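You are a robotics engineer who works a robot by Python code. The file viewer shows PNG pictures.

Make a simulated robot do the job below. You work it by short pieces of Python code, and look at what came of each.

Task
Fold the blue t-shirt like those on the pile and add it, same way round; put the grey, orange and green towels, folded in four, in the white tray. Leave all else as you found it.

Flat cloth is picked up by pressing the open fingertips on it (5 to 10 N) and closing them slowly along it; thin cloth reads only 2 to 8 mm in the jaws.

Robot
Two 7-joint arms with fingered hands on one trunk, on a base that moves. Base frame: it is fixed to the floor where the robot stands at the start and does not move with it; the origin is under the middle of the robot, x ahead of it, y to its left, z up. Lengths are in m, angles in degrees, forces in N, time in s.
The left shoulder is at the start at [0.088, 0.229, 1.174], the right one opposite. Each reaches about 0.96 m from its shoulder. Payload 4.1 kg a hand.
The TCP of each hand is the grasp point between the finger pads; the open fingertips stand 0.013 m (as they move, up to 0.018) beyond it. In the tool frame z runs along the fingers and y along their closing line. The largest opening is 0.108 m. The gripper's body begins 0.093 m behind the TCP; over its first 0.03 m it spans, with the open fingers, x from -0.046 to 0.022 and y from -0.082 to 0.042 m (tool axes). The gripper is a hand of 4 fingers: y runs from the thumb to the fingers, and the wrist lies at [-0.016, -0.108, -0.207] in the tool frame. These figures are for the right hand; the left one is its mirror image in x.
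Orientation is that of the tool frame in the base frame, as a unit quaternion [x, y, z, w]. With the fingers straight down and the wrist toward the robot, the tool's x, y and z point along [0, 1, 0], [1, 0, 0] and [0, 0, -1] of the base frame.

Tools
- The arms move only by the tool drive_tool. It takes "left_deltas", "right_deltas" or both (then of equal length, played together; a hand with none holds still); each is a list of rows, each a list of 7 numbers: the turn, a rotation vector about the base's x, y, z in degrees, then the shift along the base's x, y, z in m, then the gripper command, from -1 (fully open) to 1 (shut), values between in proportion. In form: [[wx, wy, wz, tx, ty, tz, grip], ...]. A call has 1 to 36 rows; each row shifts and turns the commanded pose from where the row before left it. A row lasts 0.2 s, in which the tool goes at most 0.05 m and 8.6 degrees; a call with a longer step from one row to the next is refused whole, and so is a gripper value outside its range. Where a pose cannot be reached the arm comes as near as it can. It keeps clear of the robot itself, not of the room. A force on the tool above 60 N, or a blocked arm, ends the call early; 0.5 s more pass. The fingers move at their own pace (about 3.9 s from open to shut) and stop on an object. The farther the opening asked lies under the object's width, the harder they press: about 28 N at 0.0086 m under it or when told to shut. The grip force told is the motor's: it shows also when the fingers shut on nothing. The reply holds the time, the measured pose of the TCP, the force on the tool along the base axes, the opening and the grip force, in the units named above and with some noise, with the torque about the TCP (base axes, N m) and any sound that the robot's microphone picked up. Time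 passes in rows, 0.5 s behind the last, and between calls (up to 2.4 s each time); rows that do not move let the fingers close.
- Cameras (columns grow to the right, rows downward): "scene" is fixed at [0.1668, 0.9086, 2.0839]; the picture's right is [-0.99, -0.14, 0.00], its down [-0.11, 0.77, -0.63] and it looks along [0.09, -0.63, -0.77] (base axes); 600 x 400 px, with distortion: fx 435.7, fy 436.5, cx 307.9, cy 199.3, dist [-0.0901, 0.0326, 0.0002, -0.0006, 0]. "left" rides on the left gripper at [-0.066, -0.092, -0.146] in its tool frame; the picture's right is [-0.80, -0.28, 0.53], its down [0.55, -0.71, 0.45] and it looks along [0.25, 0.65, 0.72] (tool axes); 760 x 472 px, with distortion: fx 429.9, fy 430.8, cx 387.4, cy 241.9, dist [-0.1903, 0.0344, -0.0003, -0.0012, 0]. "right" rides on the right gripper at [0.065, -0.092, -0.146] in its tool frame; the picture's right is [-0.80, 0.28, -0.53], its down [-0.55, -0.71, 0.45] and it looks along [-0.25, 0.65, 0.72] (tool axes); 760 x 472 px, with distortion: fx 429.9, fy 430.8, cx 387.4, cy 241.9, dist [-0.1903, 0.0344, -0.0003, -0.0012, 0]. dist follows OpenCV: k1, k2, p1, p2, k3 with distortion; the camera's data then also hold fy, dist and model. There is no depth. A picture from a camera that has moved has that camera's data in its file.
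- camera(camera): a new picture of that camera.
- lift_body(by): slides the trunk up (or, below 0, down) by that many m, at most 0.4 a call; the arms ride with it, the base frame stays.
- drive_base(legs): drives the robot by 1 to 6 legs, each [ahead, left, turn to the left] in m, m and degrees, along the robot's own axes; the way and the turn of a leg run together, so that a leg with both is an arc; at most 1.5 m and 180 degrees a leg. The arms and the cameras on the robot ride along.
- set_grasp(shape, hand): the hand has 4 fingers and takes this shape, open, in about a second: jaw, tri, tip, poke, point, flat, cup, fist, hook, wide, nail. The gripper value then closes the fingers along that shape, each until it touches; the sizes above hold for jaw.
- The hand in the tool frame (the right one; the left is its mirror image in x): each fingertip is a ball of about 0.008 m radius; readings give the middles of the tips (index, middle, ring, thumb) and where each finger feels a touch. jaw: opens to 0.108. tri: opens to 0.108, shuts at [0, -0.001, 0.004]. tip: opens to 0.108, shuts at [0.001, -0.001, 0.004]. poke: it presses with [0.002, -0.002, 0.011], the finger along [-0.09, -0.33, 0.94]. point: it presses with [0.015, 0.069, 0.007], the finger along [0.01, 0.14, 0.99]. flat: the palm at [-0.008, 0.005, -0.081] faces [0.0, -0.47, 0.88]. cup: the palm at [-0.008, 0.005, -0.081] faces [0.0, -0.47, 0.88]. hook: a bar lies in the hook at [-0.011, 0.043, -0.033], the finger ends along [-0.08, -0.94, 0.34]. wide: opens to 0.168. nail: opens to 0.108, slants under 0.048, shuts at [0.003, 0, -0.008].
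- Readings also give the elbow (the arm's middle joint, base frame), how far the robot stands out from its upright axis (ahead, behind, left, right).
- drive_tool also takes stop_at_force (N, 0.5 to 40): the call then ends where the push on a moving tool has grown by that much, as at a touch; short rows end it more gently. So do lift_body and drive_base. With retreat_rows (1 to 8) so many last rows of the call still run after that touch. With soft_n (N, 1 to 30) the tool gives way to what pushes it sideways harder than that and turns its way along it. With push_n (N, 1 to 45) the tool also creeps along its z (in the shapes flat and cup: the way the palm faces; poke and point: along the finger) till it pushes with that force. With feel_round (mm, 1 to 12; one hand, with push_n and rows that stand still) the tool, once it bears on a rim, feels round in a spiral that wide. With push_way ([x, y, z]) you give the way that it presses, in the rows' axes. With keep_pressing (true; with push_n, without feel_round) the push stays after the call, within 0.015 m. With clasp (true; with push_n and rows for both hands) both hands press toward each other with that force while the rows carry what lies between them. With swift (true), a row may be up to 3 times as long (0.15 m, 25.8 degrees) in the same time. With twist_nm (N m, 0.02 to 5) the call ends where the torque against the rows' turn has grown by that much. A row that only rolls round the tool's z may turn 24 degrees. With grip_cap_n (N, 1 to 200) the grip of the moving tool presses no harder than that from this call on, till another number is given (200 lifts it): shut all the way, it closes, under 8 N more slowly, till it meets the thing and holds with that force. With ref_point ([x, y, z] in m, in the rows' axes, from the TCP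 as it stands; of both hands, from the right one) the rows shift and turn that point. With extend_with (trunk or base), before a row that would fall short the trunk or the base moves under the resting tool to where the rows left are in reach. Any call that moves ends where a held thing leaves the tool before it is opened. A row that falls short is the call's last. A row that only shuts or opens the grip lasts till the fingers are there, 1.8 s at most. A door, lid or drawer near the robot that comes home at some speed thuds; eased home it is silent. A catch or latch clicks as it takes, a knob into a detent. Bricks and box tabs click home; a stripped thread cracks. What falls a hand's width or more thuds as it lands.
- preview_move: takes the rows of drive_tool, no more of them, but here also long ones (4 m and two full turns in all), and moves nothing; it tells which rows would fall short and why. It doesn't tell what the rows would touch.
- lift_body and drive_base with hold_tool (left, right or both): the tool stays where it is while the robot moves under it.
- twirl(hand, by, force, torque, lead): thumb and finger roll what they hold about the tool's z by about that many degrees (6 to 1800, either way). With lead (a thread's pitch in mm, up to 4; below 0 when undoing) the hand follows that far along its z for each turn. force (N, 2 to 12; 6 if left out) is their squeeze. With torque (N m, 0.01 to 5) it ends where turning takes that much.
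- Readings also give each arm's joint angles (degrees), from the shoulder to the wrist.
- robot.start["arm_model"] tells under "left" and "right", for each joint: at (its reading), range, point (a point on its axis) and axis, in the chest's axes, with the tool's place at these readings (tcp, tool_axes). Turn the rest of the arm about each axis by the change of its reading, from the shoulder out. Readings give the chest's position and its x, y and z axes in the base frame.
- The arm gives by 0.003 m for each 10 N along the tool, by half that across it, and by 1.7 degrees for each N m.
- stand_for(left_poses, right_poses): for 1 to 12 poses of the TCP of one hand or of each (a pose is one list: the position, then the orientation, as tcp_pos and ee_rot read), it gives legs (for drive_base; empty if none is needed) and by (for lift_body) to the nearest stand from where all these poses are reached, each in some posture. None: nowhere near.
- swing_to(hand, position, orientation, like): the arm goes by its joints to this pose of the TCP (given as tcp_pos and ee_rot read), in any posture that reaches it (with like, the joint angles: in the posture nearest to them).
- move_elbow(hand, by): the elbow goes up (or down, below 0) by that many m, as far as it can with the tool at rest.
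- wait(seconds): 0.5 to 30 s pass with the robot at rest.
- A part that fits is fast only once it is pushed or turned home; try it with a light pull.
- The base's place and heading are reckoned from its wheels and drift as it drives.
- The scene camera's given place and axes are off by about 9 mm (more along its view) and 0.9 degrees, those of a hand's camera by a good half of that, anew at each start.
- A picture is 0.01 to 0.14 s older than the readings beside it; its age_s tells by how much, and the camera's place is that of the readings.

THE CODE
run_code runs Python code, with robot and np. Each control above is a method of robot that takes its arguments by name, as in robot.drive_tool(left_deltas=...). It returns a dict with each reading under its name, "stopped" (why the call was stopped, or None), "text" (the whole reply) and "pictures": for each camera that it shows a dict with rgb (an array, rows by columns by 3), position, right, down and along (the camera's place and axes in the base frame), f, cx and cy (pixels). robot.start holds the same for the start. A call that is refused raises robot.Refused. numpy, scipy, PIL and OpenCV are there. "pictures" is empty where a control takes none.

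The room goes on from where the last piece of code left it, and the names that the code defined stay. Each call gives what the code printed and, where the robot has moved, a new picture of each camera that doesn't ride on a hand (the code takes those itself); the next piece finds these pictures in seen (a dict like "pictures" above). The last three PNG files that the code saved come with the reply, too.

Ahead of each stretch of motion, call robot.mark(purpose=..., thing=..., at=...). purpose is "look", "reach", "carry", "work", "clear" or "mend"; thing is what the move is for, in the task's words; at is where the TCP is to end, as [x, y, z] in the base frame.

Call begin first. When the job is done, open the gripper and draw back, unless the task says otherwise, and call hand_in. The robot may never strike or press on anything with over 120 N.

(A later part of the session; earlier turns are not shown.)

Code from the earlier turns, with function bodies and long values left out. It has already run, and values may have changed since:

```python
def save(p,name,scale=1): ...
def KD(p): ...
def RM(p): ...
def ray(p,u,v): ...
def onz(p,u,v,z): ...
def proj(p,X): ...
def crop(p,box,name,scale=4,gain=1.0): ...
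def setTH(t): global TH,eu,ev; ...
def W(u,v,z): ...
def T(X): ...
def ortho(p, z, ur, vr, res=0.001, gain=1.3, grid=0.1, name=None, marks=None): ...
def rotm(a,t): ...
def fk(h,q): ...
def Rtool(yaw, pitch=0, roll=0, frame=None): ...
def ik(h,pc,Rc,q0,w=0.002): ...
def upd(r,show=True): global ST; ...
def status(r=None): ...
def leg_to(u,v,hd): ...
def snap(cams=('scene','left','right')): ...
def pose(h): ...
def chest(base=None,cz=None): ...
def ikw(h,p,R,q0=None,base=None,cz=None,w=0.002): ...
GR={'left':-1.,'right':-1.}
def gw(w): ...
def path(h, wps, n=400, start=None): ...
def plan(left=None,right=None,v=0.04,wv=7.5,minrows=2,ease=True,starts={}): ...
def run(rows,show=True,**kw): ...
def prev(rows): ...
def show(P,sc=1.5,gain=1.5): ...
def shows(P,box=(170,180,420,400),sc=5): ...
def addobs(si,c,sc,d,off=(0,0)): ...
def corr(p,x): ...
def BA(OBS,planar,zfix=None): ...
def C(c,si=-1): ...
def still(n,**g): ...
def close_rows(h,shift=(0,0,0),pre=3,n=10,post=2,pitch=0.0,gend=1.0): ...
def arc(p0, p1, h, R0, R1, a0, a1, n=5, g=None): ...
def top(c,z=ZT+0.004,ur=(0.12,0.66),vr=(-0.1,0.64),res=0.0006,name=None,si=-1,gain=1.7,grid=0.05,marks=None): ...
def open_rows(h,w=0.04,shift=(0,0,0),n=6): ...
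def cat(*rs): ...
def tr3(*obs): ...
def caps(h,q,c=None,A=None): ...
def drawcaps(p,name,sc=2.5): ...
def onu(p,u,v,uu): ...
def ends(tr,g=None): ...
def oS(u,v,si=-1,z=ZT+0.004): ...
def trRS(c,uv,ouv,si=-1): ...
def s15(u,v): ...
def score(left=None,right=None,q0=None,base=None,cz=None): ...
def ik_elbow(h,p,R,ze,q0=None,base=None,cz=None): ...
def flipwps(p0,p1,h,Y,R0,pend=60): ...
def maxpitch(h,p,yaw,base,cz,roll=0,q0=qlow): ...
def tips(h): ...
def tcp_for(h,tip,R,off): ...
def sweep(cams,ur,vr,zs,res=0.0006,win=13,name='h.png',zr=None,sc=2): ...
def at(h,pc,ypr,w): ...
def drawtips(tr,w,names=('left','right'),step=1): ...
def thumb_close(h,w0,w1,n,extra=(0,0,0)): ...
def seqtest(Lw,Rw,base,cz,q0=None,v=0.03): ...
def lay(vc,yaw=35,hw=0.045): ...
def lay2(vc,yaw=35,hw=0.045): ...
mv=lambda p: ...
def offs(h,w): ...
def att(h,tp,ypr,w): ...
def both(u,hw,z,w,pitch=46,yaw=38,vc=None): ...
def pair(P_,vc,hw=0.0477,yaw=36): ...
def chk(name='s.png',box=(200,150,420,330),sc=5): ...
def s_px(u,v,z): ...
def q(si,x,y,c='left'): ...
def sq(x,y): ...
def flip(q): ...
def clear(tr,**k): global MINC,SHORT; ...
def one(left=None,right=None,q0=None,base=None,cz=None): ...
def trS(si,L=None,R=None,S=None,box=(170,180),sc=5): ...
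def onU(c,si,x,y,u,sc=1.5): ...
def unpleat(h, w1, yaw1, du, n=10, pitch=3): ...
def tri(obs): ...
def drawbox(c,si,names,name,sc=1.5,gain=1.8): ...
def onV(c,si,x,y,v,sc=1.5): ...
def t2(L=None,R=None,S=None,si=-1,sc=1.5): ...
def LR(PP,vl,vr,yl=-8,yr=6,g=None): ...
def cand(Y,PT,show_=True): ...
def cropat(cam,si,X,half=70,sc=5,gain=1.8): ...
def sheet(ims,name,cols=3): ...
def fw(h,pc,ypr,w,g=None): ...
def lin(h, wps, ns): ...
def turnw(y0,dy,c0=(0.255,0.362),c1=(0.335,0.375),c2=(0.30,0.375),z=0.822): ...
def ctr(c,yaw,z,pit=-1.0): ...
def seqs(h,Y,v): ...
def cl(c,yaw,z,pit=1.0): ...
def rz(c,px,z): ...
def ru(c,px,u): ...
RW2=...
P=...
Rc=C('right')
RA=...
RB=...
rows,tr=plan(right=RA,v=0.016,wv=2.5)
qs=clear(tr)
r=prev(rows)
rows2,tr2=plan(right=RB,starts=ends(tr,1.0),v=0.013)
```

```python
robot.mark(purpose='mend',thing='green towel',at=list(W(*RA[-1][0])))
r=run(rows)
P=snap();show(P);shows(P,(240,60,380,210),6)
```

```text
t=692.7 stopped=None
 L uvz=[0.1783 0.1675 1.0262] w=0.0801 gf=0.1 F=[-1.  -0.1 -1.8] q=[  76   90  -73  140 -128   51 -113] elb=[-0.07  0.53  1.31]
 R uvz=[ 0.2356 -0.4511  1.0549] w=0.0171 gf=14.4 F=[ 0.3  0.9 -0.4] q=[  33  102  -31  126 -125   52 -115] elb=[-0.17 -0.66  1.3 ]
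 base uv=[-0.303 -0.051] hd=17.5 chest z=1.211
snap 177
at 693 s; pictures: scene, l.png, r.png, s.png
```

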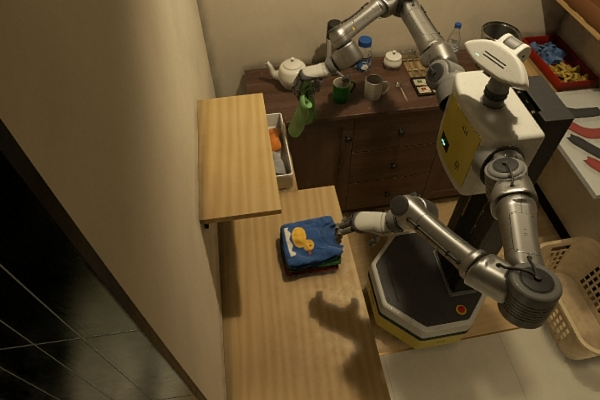

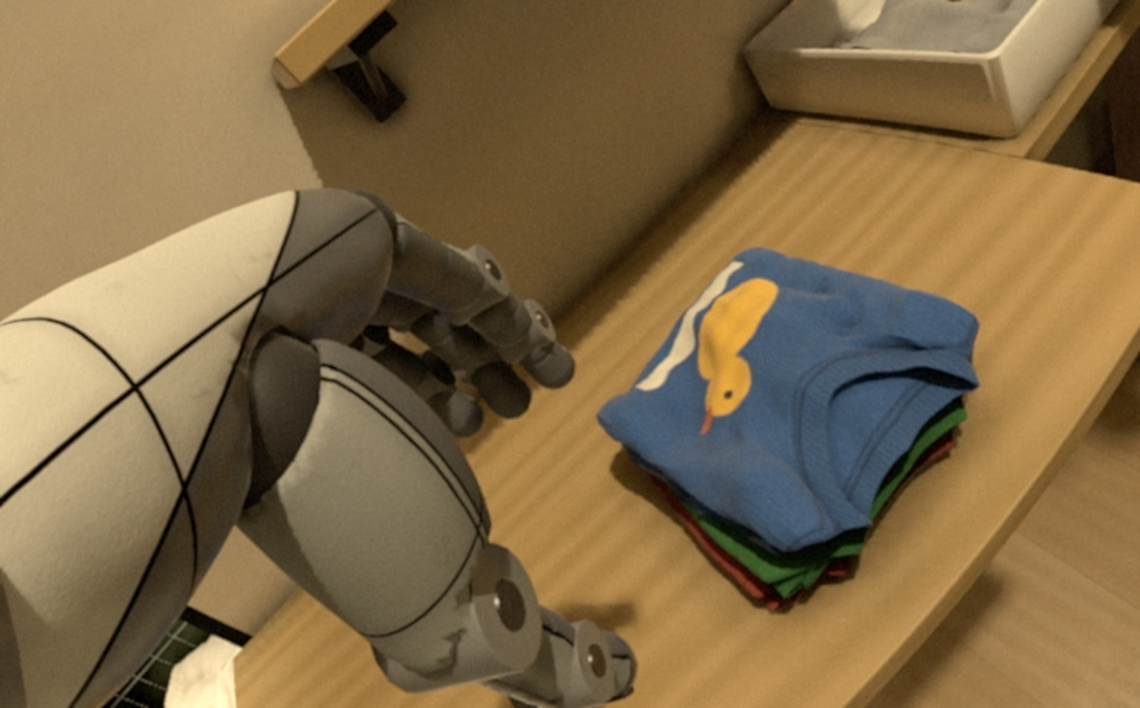

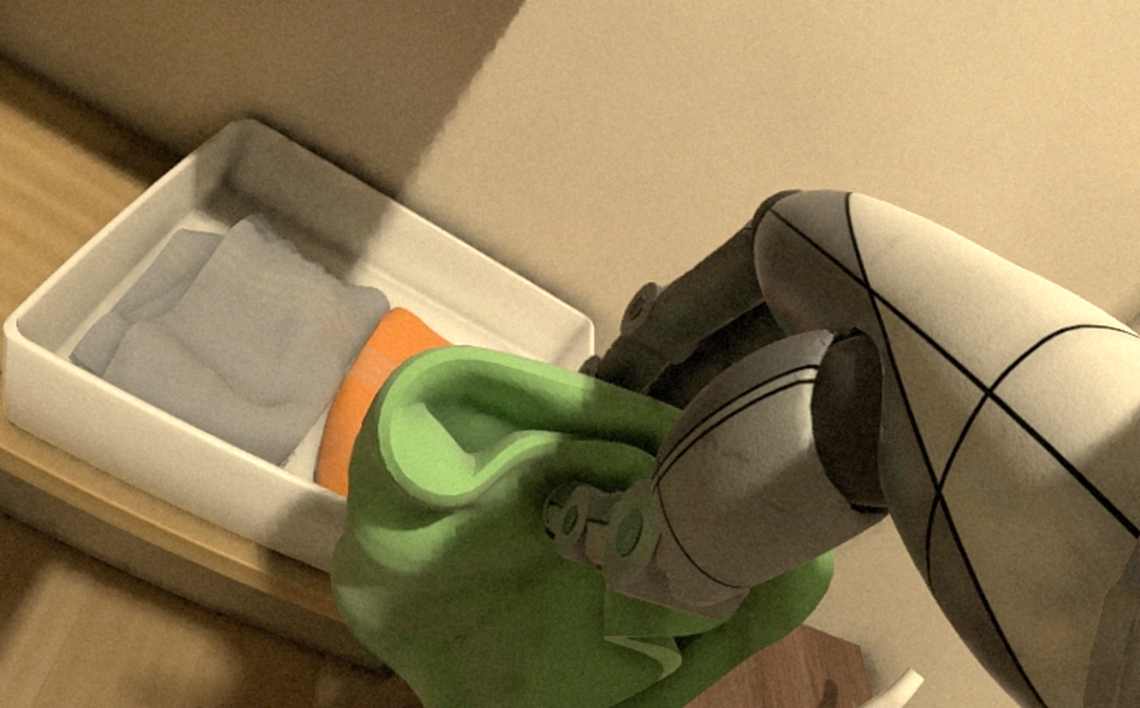

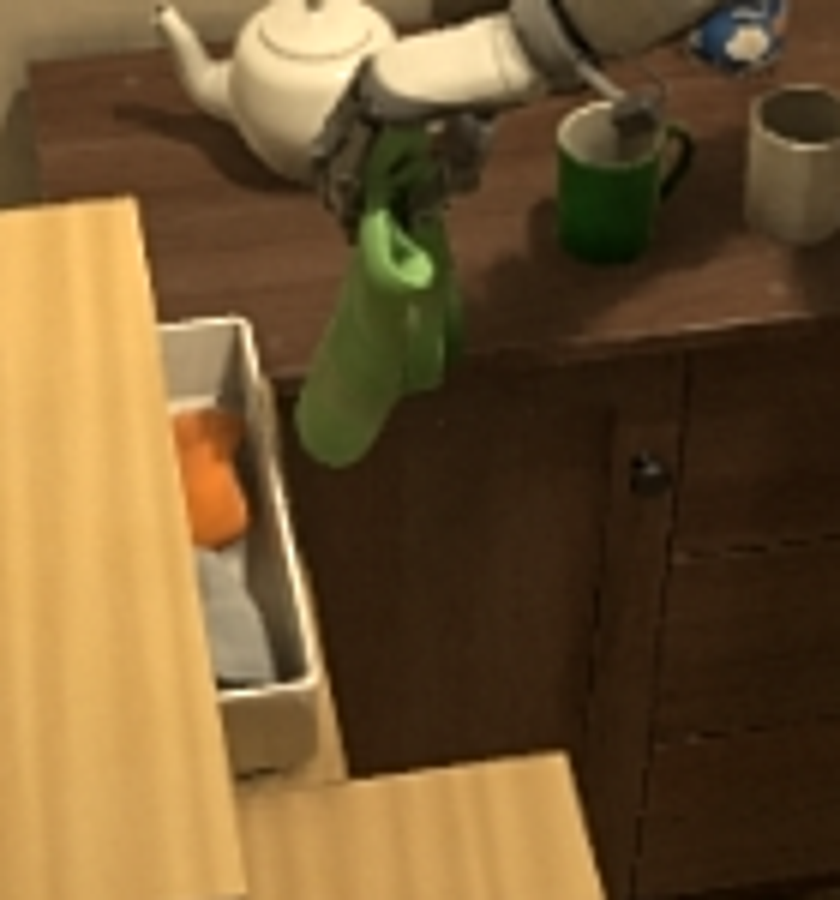

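```python
rows,tr=plan(right=RB[:-1],v=0.012)
clear(tr);r=prev(rows)
robot.mark(purpose='carry',thing='green towel',at=list(W(*RB[-1][0])))
if 'every row' in r['text'] and MINC>0.02:
    r=run(rows)
P=snap();show(P);shows(P,(240,60,380,210),6)
```

```text
n 29 short {} {('right', 'shelf'): ((0.049), 'wrist', 28), ('right', 'wall'): ((0.056), 'fing', 28), ('right', 'trayB'): ((0.046), 'fing', 28)} {'right': array([  51.,   56.,  -44.,   66., -133.,   45., -145.])}
28 rows; every row is in reach
right fingertips at the last pose, as now bent (base frame): [[0.634, -0.275, 0.899], [0.638, -0.292, 0.901], [0.637, -0.311, 0.903], [0.612, -0.285, 0.897]]
t=701.2 stopped=None
 L uvz=[0.1782 0.1678 1.0262] w=0.0801 gf=0.0 F=[-0.9 -0.4 -2. ] q=[  76   90  -73  140 -128   51 -113] elb=[-0.07  0.53  1.31]
 R uvz=[ 0.5043 -0.4589  0.9001] w=0.0171 gf=13.9 F=[ 0.7 -0.2  0.4] q=[  51   58  -44   68 -134   45 -143] elb=[ 0.04 -0.56  1.12]
 base uv=[-0.303 -0.051] hd=17.5 chest z=1.211
snap 178
at 701 s; pictures: scene, l.png, r.png, s.png
```

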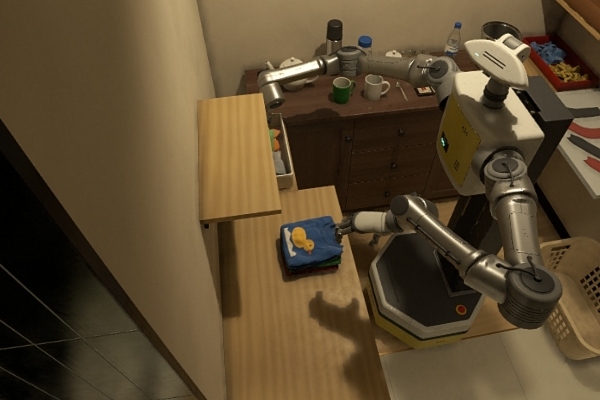

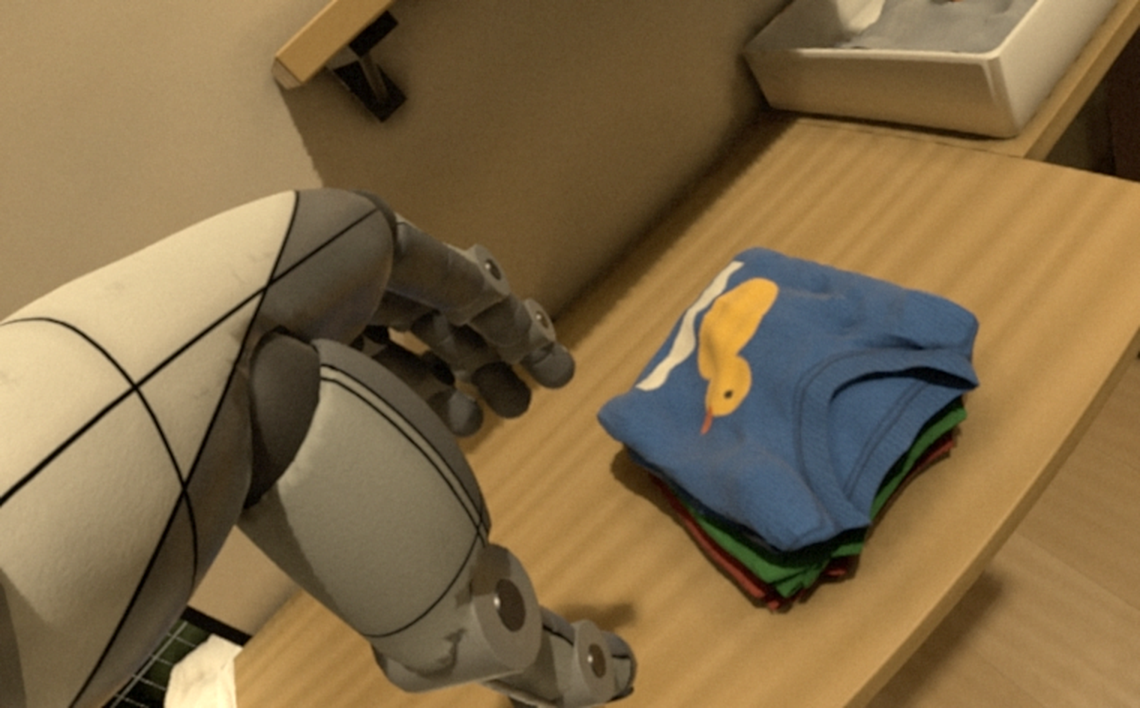

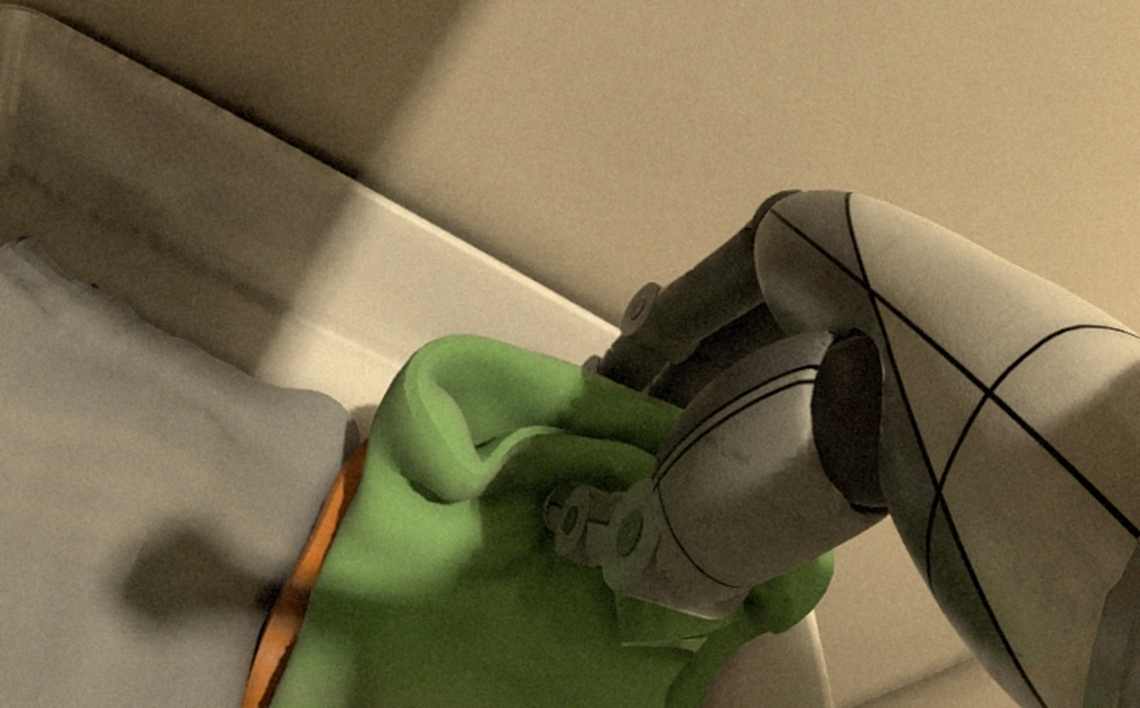

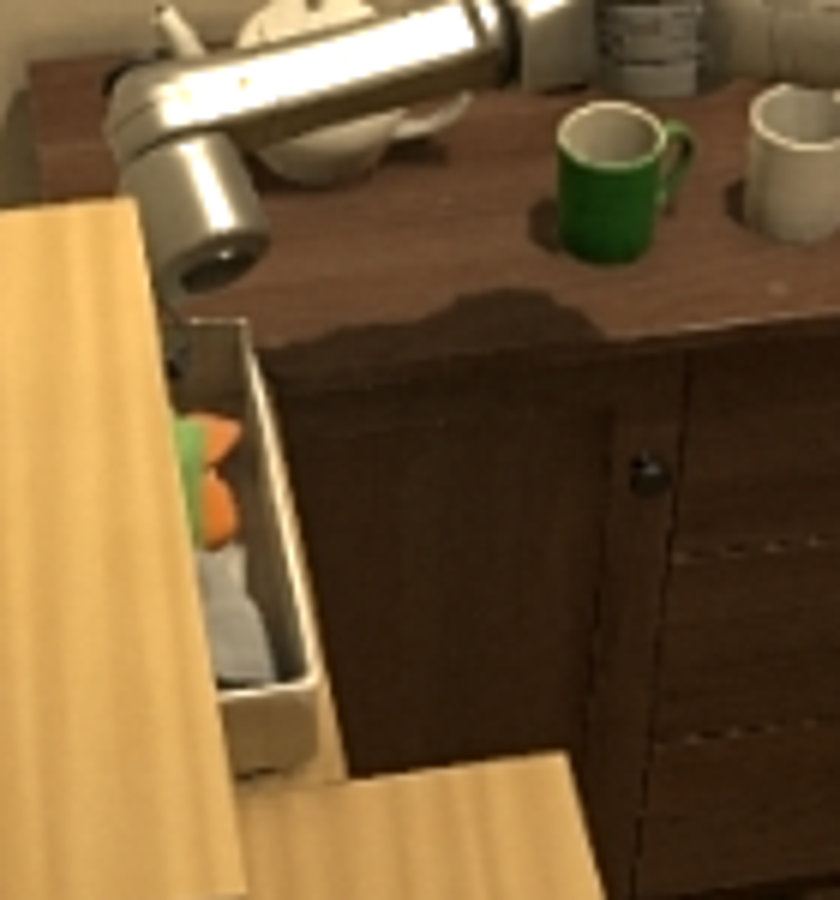

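```python
R0=Rtool(-9,10,0);g=gw(0.05)
wps=[((0.511,-0.459,0.888),R0,1.0),((0.516,-0.459,0.886),R0,gw(0.028)),((0.529,-0.46,0.889),R0,g),((0.534,-0.462,0.915),R0,g),((0.515,-0.475,0.97),Rtool(-4,12,0),g),((0.44,-0.48,1.03),Rtool(0,8,0),g)]
rows,tr=lin('right',wps,[3,3,5,2,3,4])
for i in range(3,6): rows['right_deltas'][i][6]=gw(0.03)
clear(tr);r=prev(rows)
```

```text
n 21 short {} {('right', 'shelf'): ((0.009), 'cam', 17), ('right', 'wall'): ((0.025), 'fing', 13), ('right', 'towels'): ((0.052), 'cam', 16), ('right', 'trayB'): ((0.018), 'fing', 11)} {'right': array([  53.,   71.,  -40.,   77., -110.,   55., -163.])}
20 rows; every row is in reach
right fingertips at the last pose, as now bent (base frame): [[0.577, -0.312, 1.028], [0.584, -0.329, 1.029], [0.587, -0.347, 1.032], [0.557, -0.326, 1.028]]
at 701 s; pictures: scene
```

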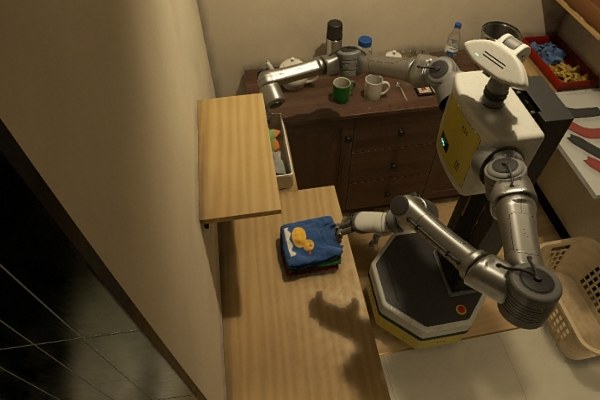

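```python
wps=[((0.511,-0.459,0.888),R0,1.0),((0.516,-0.459,0.886),R0,gw(0.028)),((0.529,-0.46,0.889),R0,g),((0.532,-0.464,0.916),Rtool(-7,13,0),g),((0.50,-0.484,0.948),Rtool(0,18,0),g),((0.42,-0.49,0.985),Rtool(2,16,0),g),((0.345,-0.485,1.025),Rtool(2,6,0),g)]
rows,tr=lin('right',wps,[3,3,5,2,3,3,4])
for i in range(3,6): rows['right_deltas'][i][6]=gw(0.03)
clear(tr);r=prev(rows)
robot.mark(purpose='clear',thing='green towel',at=list(W(*wps[-1][0])))
if 'every row' in r['text'] and MINC>0.015:
    r=run(rows)
    P=snap();show(P);shows(P,(240,60,380,210),6)
    b=top('right',0.865,(0.28,0.62),(-0.60,-0.20),0.0004,'l.png',-1,1.8,0.05)
```

```text
n 24 short {} {('right', 'shelf'): ((0.038), 'wrist', 13), ('right', 'wall'): ((0.028), 'fing', 13), ('right', 'trayB'): ((0.018), 'fing', 11)} {'right': array([  44.,   84.,  -38.,   94., -105.,   52., -158.])}
23 rows; every row is in reach
right fingertips at the last pose, as now bent (base frame): [[0.487, -0.345, 1.022], [0.495, -0.362, 1.024], [0.498, -0.38, 1.026], [0.468, -0.36, 1.023]]
t=706.4 stopped=None
 L uvz=[0.1781 0.1677 1.0262] w=0.0801 gf=0.1 F=[-0.8 -0.8 -0.6] q=[  76   90  -73  140 -128   51 -113] elb=[-0.07  0.53  1.31]
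 R uvz=[ 0.3443 -0.4847  1.0254] w=0.0472 gf=0.1 F=[ 1.3  0.4 -1.6] q=[  44   85  -38   95 -105   52 -157] elb=[-0.09 -0.65  1.22]
 base uv=[-0.303 -0.051] hd=17.5 chest z=1.211
snap 179
at 706 s; pictures: scene, r.png, s.png, l.png
```

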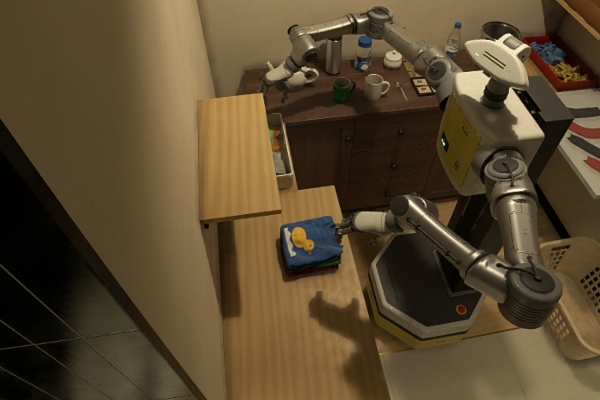

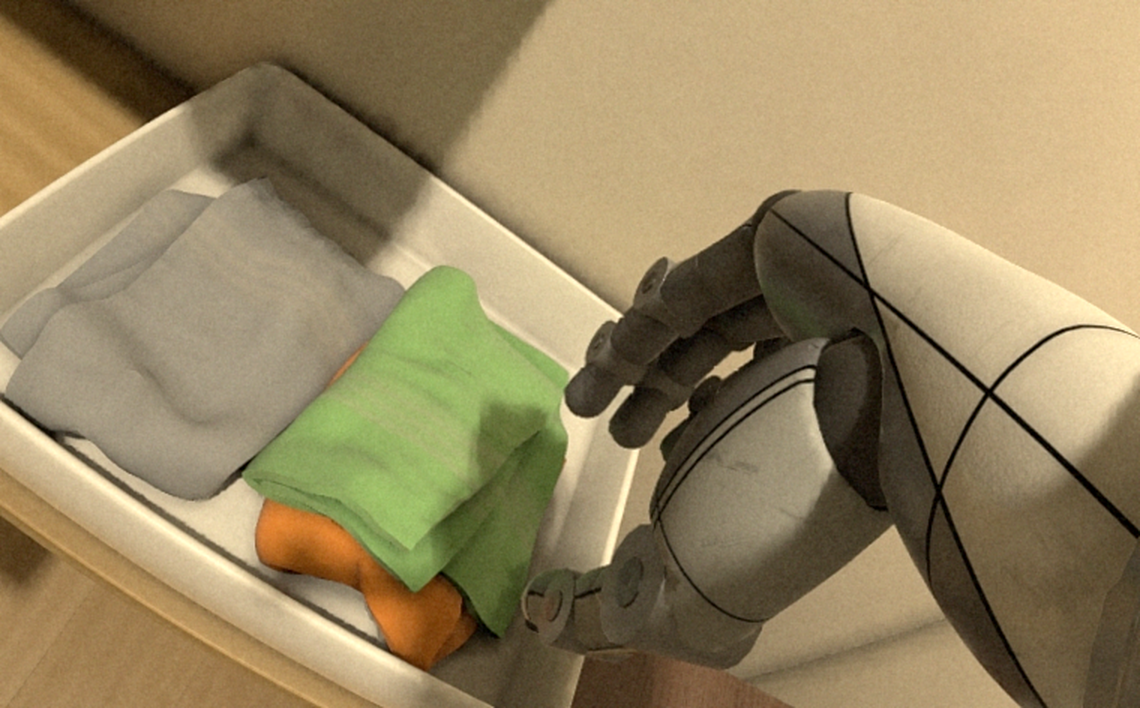

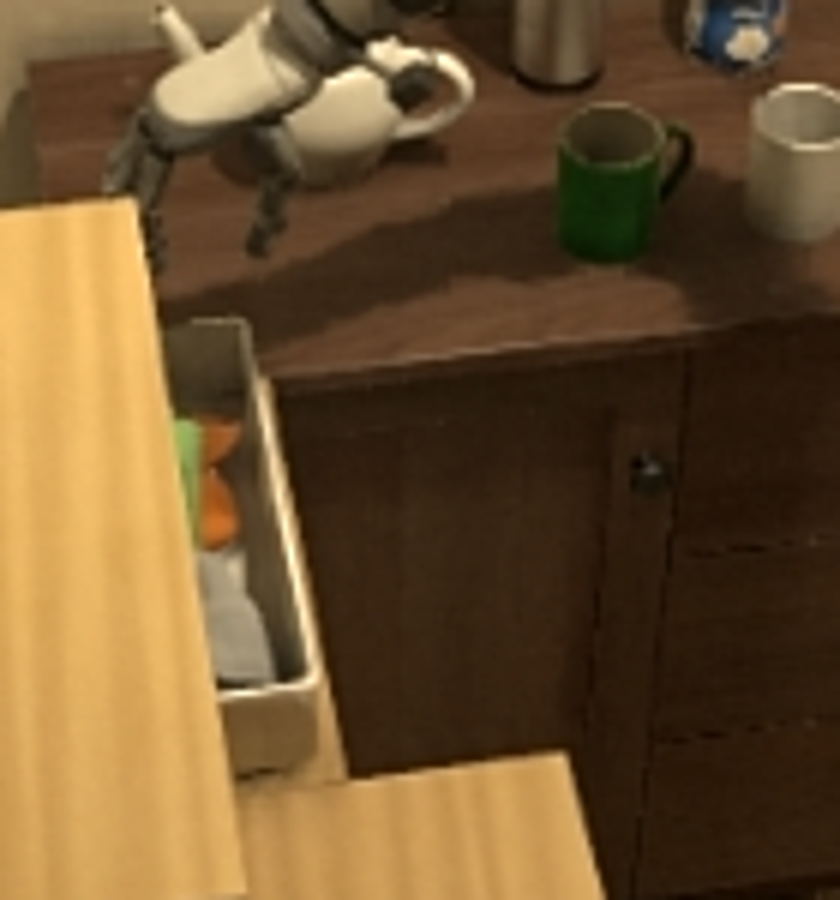

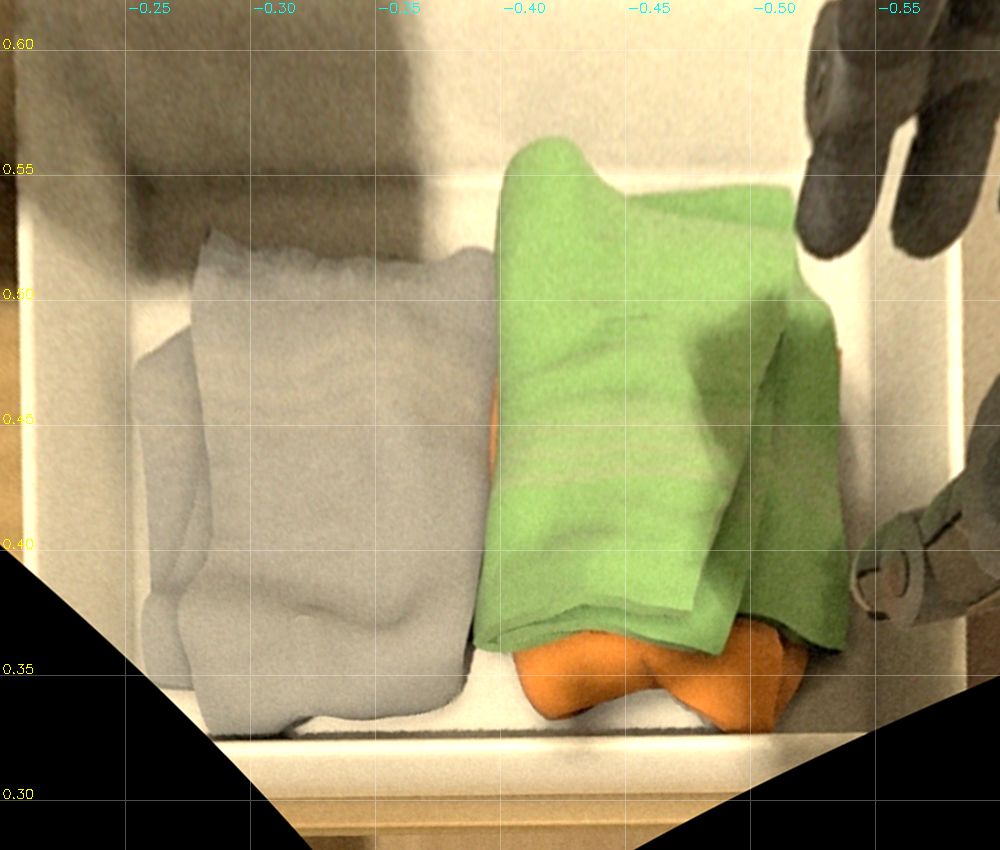

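```python
crop(P['right'],(140,160,400,460),'a.png',4,1.9)
for yaw in (0,15,30,45,60,75):
    for pit in (0,20):
        print(yaw,pit,end=' ')
        seqtest(None,[(T(pose('right')[0]),pose('right')[1],None),((0.37,-0.49,0.95),Rtool(yaw,pit,0),None),((0.37,-0.49,0.88),Rtool(yaw,pit,0),None)],None,None)
```

```text
0 0 n 8 short {} {('right', 'trayF'): ((0.053), 'fing', 7), ('right', 'trayR'): ((0.041), 'fing', 7)} {'right': array([  41.,   71.,  -45.,   81., -112.,   48., -160.])}
0 20 n 8 short {} {('right', 'trayF'): ((0.044), 'palm', 7), ('right', 'trayR'): ((0.044), 'fing', 7)} {'right': array([  28.,   74.,  -35.,   93., -137.,   32., -140.])}
15 0 n 8 short {'right': ((0.007), (5.3), 4)} {('right', 'trayF'): ((0.05), 'fing', 7), ('right', 'trayR'): ((0.054), 'fing', 7)} {'right': array([  67.,   78.,  -90.,   81.,  -90.,   26., -171.])}
15 20 n 8 short {'right': ((0.003), (2.2), 4)} {('right', 'trayF'): ((0.045), 'palm', 7), ('right', 'trayR'): ((0.049), 'fing', 7)} {'right': array([  78.,   80., -115.,   83., -104.,   -9., -151.])}
30 0 n 9 short {'right': ((0.019), (15.3), 5)} {('right', 'trayF'): ((0.041), 'fing', 8)} {'right': array([  86.,   76., -120.,   85.,  -90.,   10., -171.])}
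30 20 n 10 short {'right': ((0.01), (7.6), 4)} {('right', 'trayF'): ((0.046), 'fing', 9), ('right', 'trayR'): ((0.054), 'fing', 9)} {'right': array([  91.,   72., -135.,   76., -127.,  -27., -125.])}
45 0 n 11 short {'right': ((0.026), (20.7), 6)} {('right', 'trayF'): ((0.051), 'fing', 10)} {'right': array([ 100.,   59., -145.,   69., -163.,  -34.,  -91.])}
45 20 n 11 short {'right': ((0.014), (11.0), 4)} {('right', 'trayF'): ((0.046), 'fing', 10), ('right', 'trayR'): ((0.055), 'palm', 10)} {'right': array([  87.,   69., -132.,   66., -145.,  -42., -115.])}
60 0 n 13 short {'right': ((0.026), (20.7), 6)} {('right', 'trayF'): ((0.047), 'fing', 12)} {'right': array([  96.,   56., -145.,   60., -163.,  -48., -101.])}
60 20 n 13 short {'right': ((0.02), (16.4), 5)} {('right', 'trayF'): ((0.044), 'fing', 12), ('right', 'trayR'): ((0.053), 'palm', 12)} {'right': array([  84.,   63., -131.,   53., -152.,  -60., -115.])}
75 0 n 15 short {'right': ((0.026), (20.7), 6)} {('right', 'trayF'): ((0.041), 'fing', 14)} {'right': array([  93.,   52., -146.,   50., -163.,  -62., -111.])}
75 20 n 15 short {'right': ((0.021), (17.1), 5)} {('right', 'trayF'): ((0.041), 'fing', 14), ('right', 'trayR'): ((0.053), 'palm', 14)} {'right': array([  78.,   56., -124.,   34., -162.,  -79., -114.])}
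at 706 s; pictures: a.png
```

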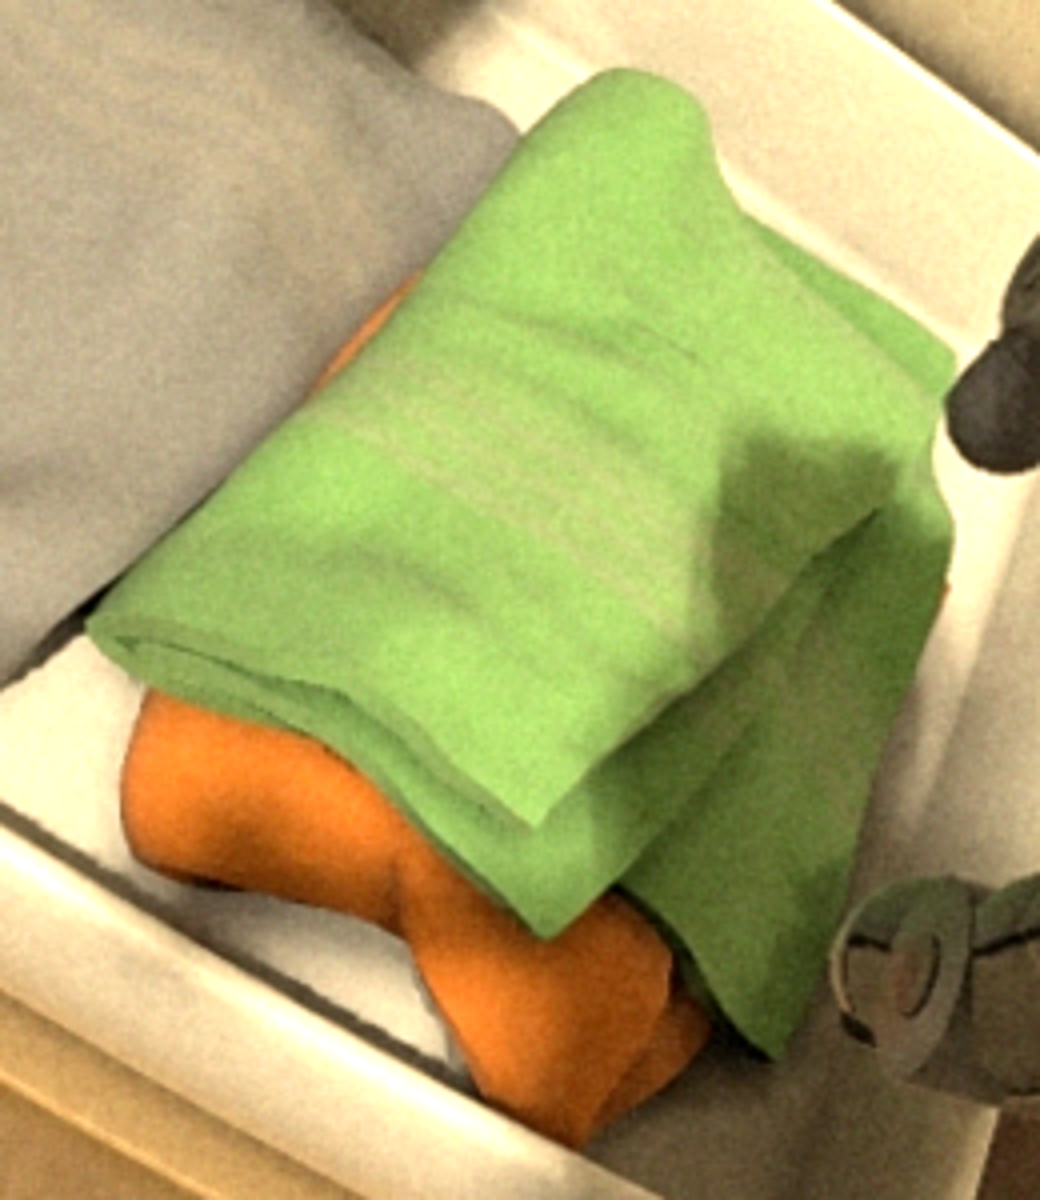

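```python
crop(P['scene'],(262,108,298,178),'s.png',15,1.6)
Rc=C('right');S=C('scene')
pts={'L1':(140+533/4,160+822/4),'L2':(140+543/4,160+938/4),'L3':(140+778/4,160+1060/4),'spine':(140+90/4,160+625/4),'orL':(140+170/4,160+872/4),'trayNR':None}
for k,px in pts.items():
    if px is None: continue
    out=[]
    for z in (0.85,0.865,0.88,0.895):
        X=rz(Rc,px,z);out.append((X.round(3).tolist(),((np.ravel(proj(S,W(*X)))[:2]+.5-[262,108])*15).round(0).tolist()))
    print(k,out)
for X in ((0.315,-0.564,0.888),(0.315,-0.227,0.888)):
    print(X,((np.ravel(proj(S,W(*X)))[:2]+.5-[262,108])*15).round(0))
print([((np.ravel(proj(S,W(*x)))[:2])).round(1) for x in tips('right')])
```

```text
L1 [([0.384, -0.479, 0.85], [105.0, 481.0]), ([0.377, -0.476, 0.865], [128.0, 444.0]), ([0.369, -0.473, 0.88], [152.0, 407.0]), ([0.362, -0.471, 0.895], [176.0, 369.0])]
L2 [([0.364, -0.491, 0.85], [171.0, 442.0]), ([0.358, -0.487, 0.865], [191.0, 407.0]), ([0.352, -0.484, 0.88], [212.0, 372.0]), ([0.346, -0.481, 0.895], [233.0, 336.0])]
L3 [([0.367, -0.544, 0.85], [141.0, 313.0]), ([0.36, -0.538, 0.865], [162.0, 284.0]), ([0.354, -0.532, 0.88], [184.0, 255.0]), ([0.348, -0.526, 0.895], [206.0, 225.0])]
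spine [([0.369, -0.389, 0.85], [198.0, 707.0]), ([0.363, -0.391, 0.865], [218.0, 659.0]), ([0.356, -0.392, 0.88], [238.0, 611.0]), ([0.35, -0.394, 0.895], [259.0, 563.0])]
orL [([0.338, -0.426, 0.85], [295.0, 596.0]), ([0.333, -0.425, 0.865], [311.0, 554.0]), ([0.328, -0.425, 0.88], [327.0, 511.0]), ([0.323, -0.425, 0.895], [343.0, 468.0])]
(0.315, -0.564, 0.888) [308. 141.]
(0.315, -0.227, 0.888) [ 486. 1038.]
[array([267.2, 106.8]), array([266.4, 103.6]), array([265.9,  99.5]), array([283.7, 103.2])]
at 706 s; pictures: s.png
```

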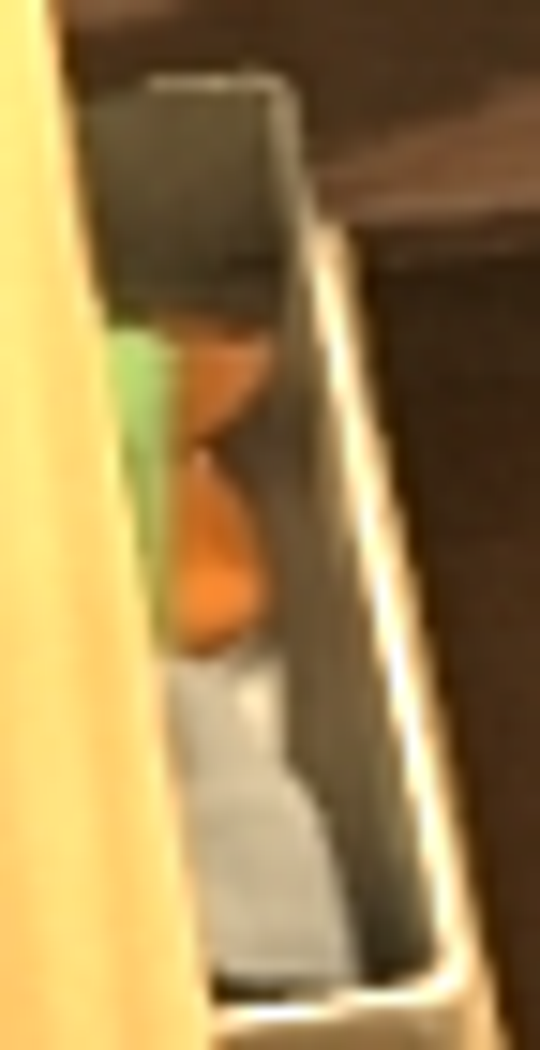

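```python
YB=(-14,-12,0);w=0.022
wps=[fw('right',(0.385,-0.478,0.96),(-8,-4,0),0.03),fw('right',(0.387,-0.472,0.897),YB,w)]
rows,tr=plan(right=wps,v=0.018,wv=3)
qs=clear(tr);r=prev(rows)
print(at('right',(0.387,-0.472,0.879),YB,w))
seqtest(None,[fw('right',(0.387,-0.472,0.897),YB,w),fw('right',(0.387,-0.472,0.879),YB,w),fw('right',(0.385,-0.525,0.866),YB,w)],None,None,q0=qs)
```

```text
n 11 short {} {} {'right': array([  51.,   67.,  -47.,   77., -113.,   68., -146.])}
10 rows; every row is in reach
right fingertips at the last pose, as now bent (base frame): [[0.526, -0.323, 0.893], [0.527, -0.342, 0.893], [0.529, -0.36, 0.897], [0.462, -0.339, 0.908]]
(array([ 0.3703, -0.4675,  0.8868]), array([[ 0.3893, -0.4629,  0.879 ],
       [ 0.3847, -0.4811,  0.879 ],
       [ 0.3812, -0.4985,  0.8829],
       [ 0.3521, -0.4635,  0.8882]]))
n 6 short {} {('right', 'trayF'): ((0.051), 'fing', 5), ('right', 'trayR'): ((0.0), 'fing', 5)} {'right': array([  47.,   68.,  -46.,   71., -110.,   62., -154.])}
at 706 s; pictures: scene
```

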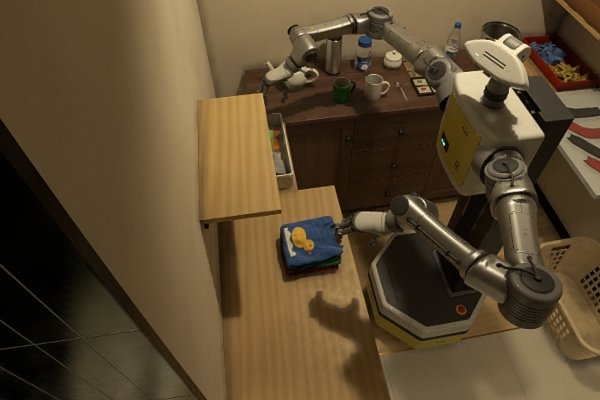

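```python
YB=(-14,-12,12)
wps=[fw('right',(0.385,-0.468,0.96),(-8,-4,5),0.03),fw('right',(0.388,-0.458,0.897),YB,w)]
rows,tr=plan(right=wps,v=0.018,wv=3)
qs=clear(tr);m=MINC;r=prev(rows)
print(at('right',(0.388,-0.458,0.88),YB,w))
seqtest(None,[fw('right',(0.388,-0.458,0.897),YB,w),fw('right',(0.388,-0.458,0.88),YB,w),fw('right',(0.386,-0.508,0.868),YB,w)],None,None,q0=qs)
robot.mark(purpose='mend',thing='green towel',at=list(W(*wps[-1][0])))
if 'every row' in r['text'] and m>0.02:
    r=run(rows);print(tips('right'))
    P=snap();show(P)
    b=top('right',0.875,(0.30,0.60),(-0.60,-0.33),0.0003,'l.png',-1,1.8,0.02,marks=tips('right'))
```

```text
n 12 short {} {('right', 'trayF'): ((0.059), 'fing', 11)} {'right': array([  46.,   68.,  -44.,   76., -104.,   61., -146.])}
11 rows; every row is in reach
right fingertips at the last pose, as now bent (base frame): [[0.523, -0.309, 0.894], [0.523, -0.328, 0.89], [0.525, -0.346, 0.892], [0.459, -0.326, 0.908]]
(array([ 0.3711, -0.4543,  0.8877]), array([[ 0.3906, -0.4492,  0.8819],
       [ 0.3854, -0.4668,  0.8781],
       [ 0.381 , -0.4845,  0.8783],
       [ 0.3531, -0.4498,  0.8891]]))
n 5 short {} {('right', 'trayF'): ((0.05), 'fing', 4), ('right', 'trayR'): ((0.01), 'fing', 4)} {'right': array([  42.,   68.,  -42.,   69., -100.,   57., -156.])}
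t=709.1 stopped=None
 L uvz=[0.1782 0.1676 1.0263] w=0.0801 gf=0.1 F=[-0.1 -0.1 -0.2] q=[  76   90  -73  140 -128   51 -113] elb=[-0.07  0.53  1.31]
 R uvz=[ 0.3717 -0.4548  0.904 ] w=0.0229 gf=0.1 F=[-1.   1.9  1.9] q=[  46   69  -44   76 -103   61 -147] elb=[-0.02 -0.61  1.15]
 base uv=[-0.303 -0.051] hd=17.5 chest z=1.211
[array([ 0.3892, -0.4508,  0.898 ]), array([ 0.3858, -0.4674,  0.8929]), array([ 0.3815, -0.485 ,  0.8937]), array([ 0.3559, -0.4505,  0.9052])]
snap 180
at 709 s; pictures: scene, r.png, l.png
```

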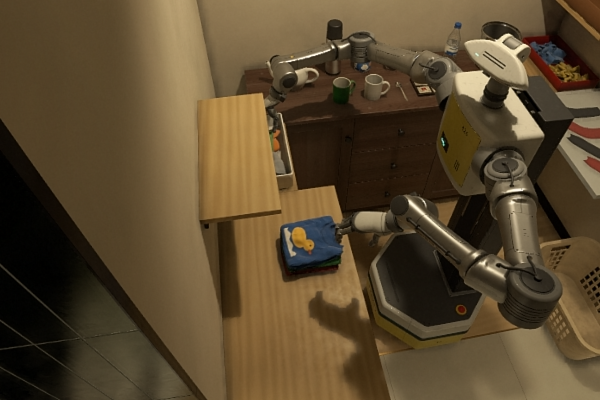

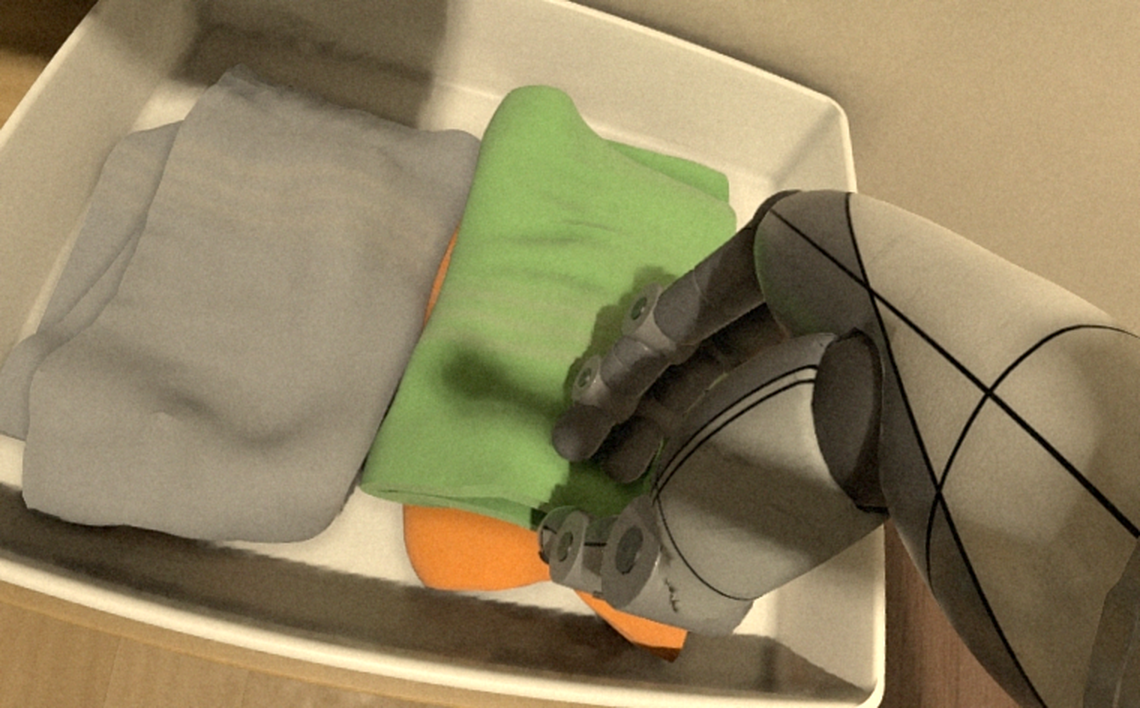

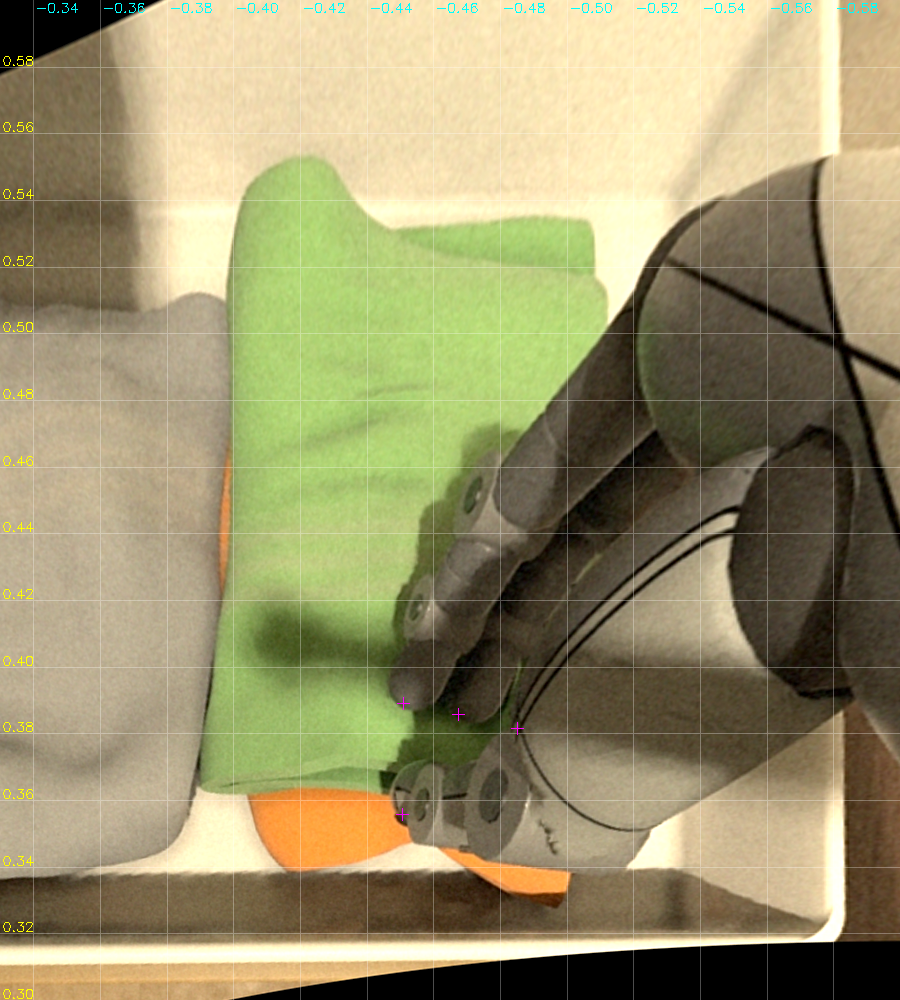

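```python
p=T(pose('right')[0]);R_=pose('right')[1];g=GR['right']
rows,tr=lin('right',[(p+[0,0,-0.015],R_,g),(p+[-0.001,-0.025,-0.020],R_,g)],[3,5])
r=prev(rows)
robot.mark(purpose='mend',thing='green towel',at=list(W(*(p+[-0.002,-0.05,-0.026]))))
if 'every row' in r['text']:
    r=run(rows);print(tips('right'))
    P=snap();show(P)
    b=top('right',0.875,(0.30,0.60),(-0.60,-0.33),0.0003,'l.png',-1,1.8,0.02,marks=tips('right'))
```

```text
8 rows; every row is in reach
right fingertips at the last pose, as now bent (base frame): [[0.514, -0.335, 0.878], [0.516, -0.353, 0.874], [0.518, -0.371, 0.874], [0.482, -0.346, 0.886]]
t=711.1 stopped=None
 L uvz=[0.1784 0.1676 1.0262] w=0.0801 gf=0.0 F=[-0.1 -0.1 -0.3] q=[  76   90  -73  140 -128   51 -113] elb=[-0.07  0.53  1.31]
 R uvz=[ 0.3706 -0.4792  0.8845] w=0.0198 gf=0.1 F=[-1.4  1.4  0.5] q=[  43   69  -43   73 -102   58 -151] elb=[-0.03 -0.61  1.14]
 base uv=[-0.303 -0.051] hd=17.5 chest z=1.211
[array([ 0.3902, -0.4735,  0.8782]), array([ 0.3855, -0.4924,  0.8739]), array([ 0.3804, -0.5094,  0.8742]), array([ 0.3522, -0.4749,  0.8858])]
snap 181
at 711 s; pictures: scene, r.png, l.png
```

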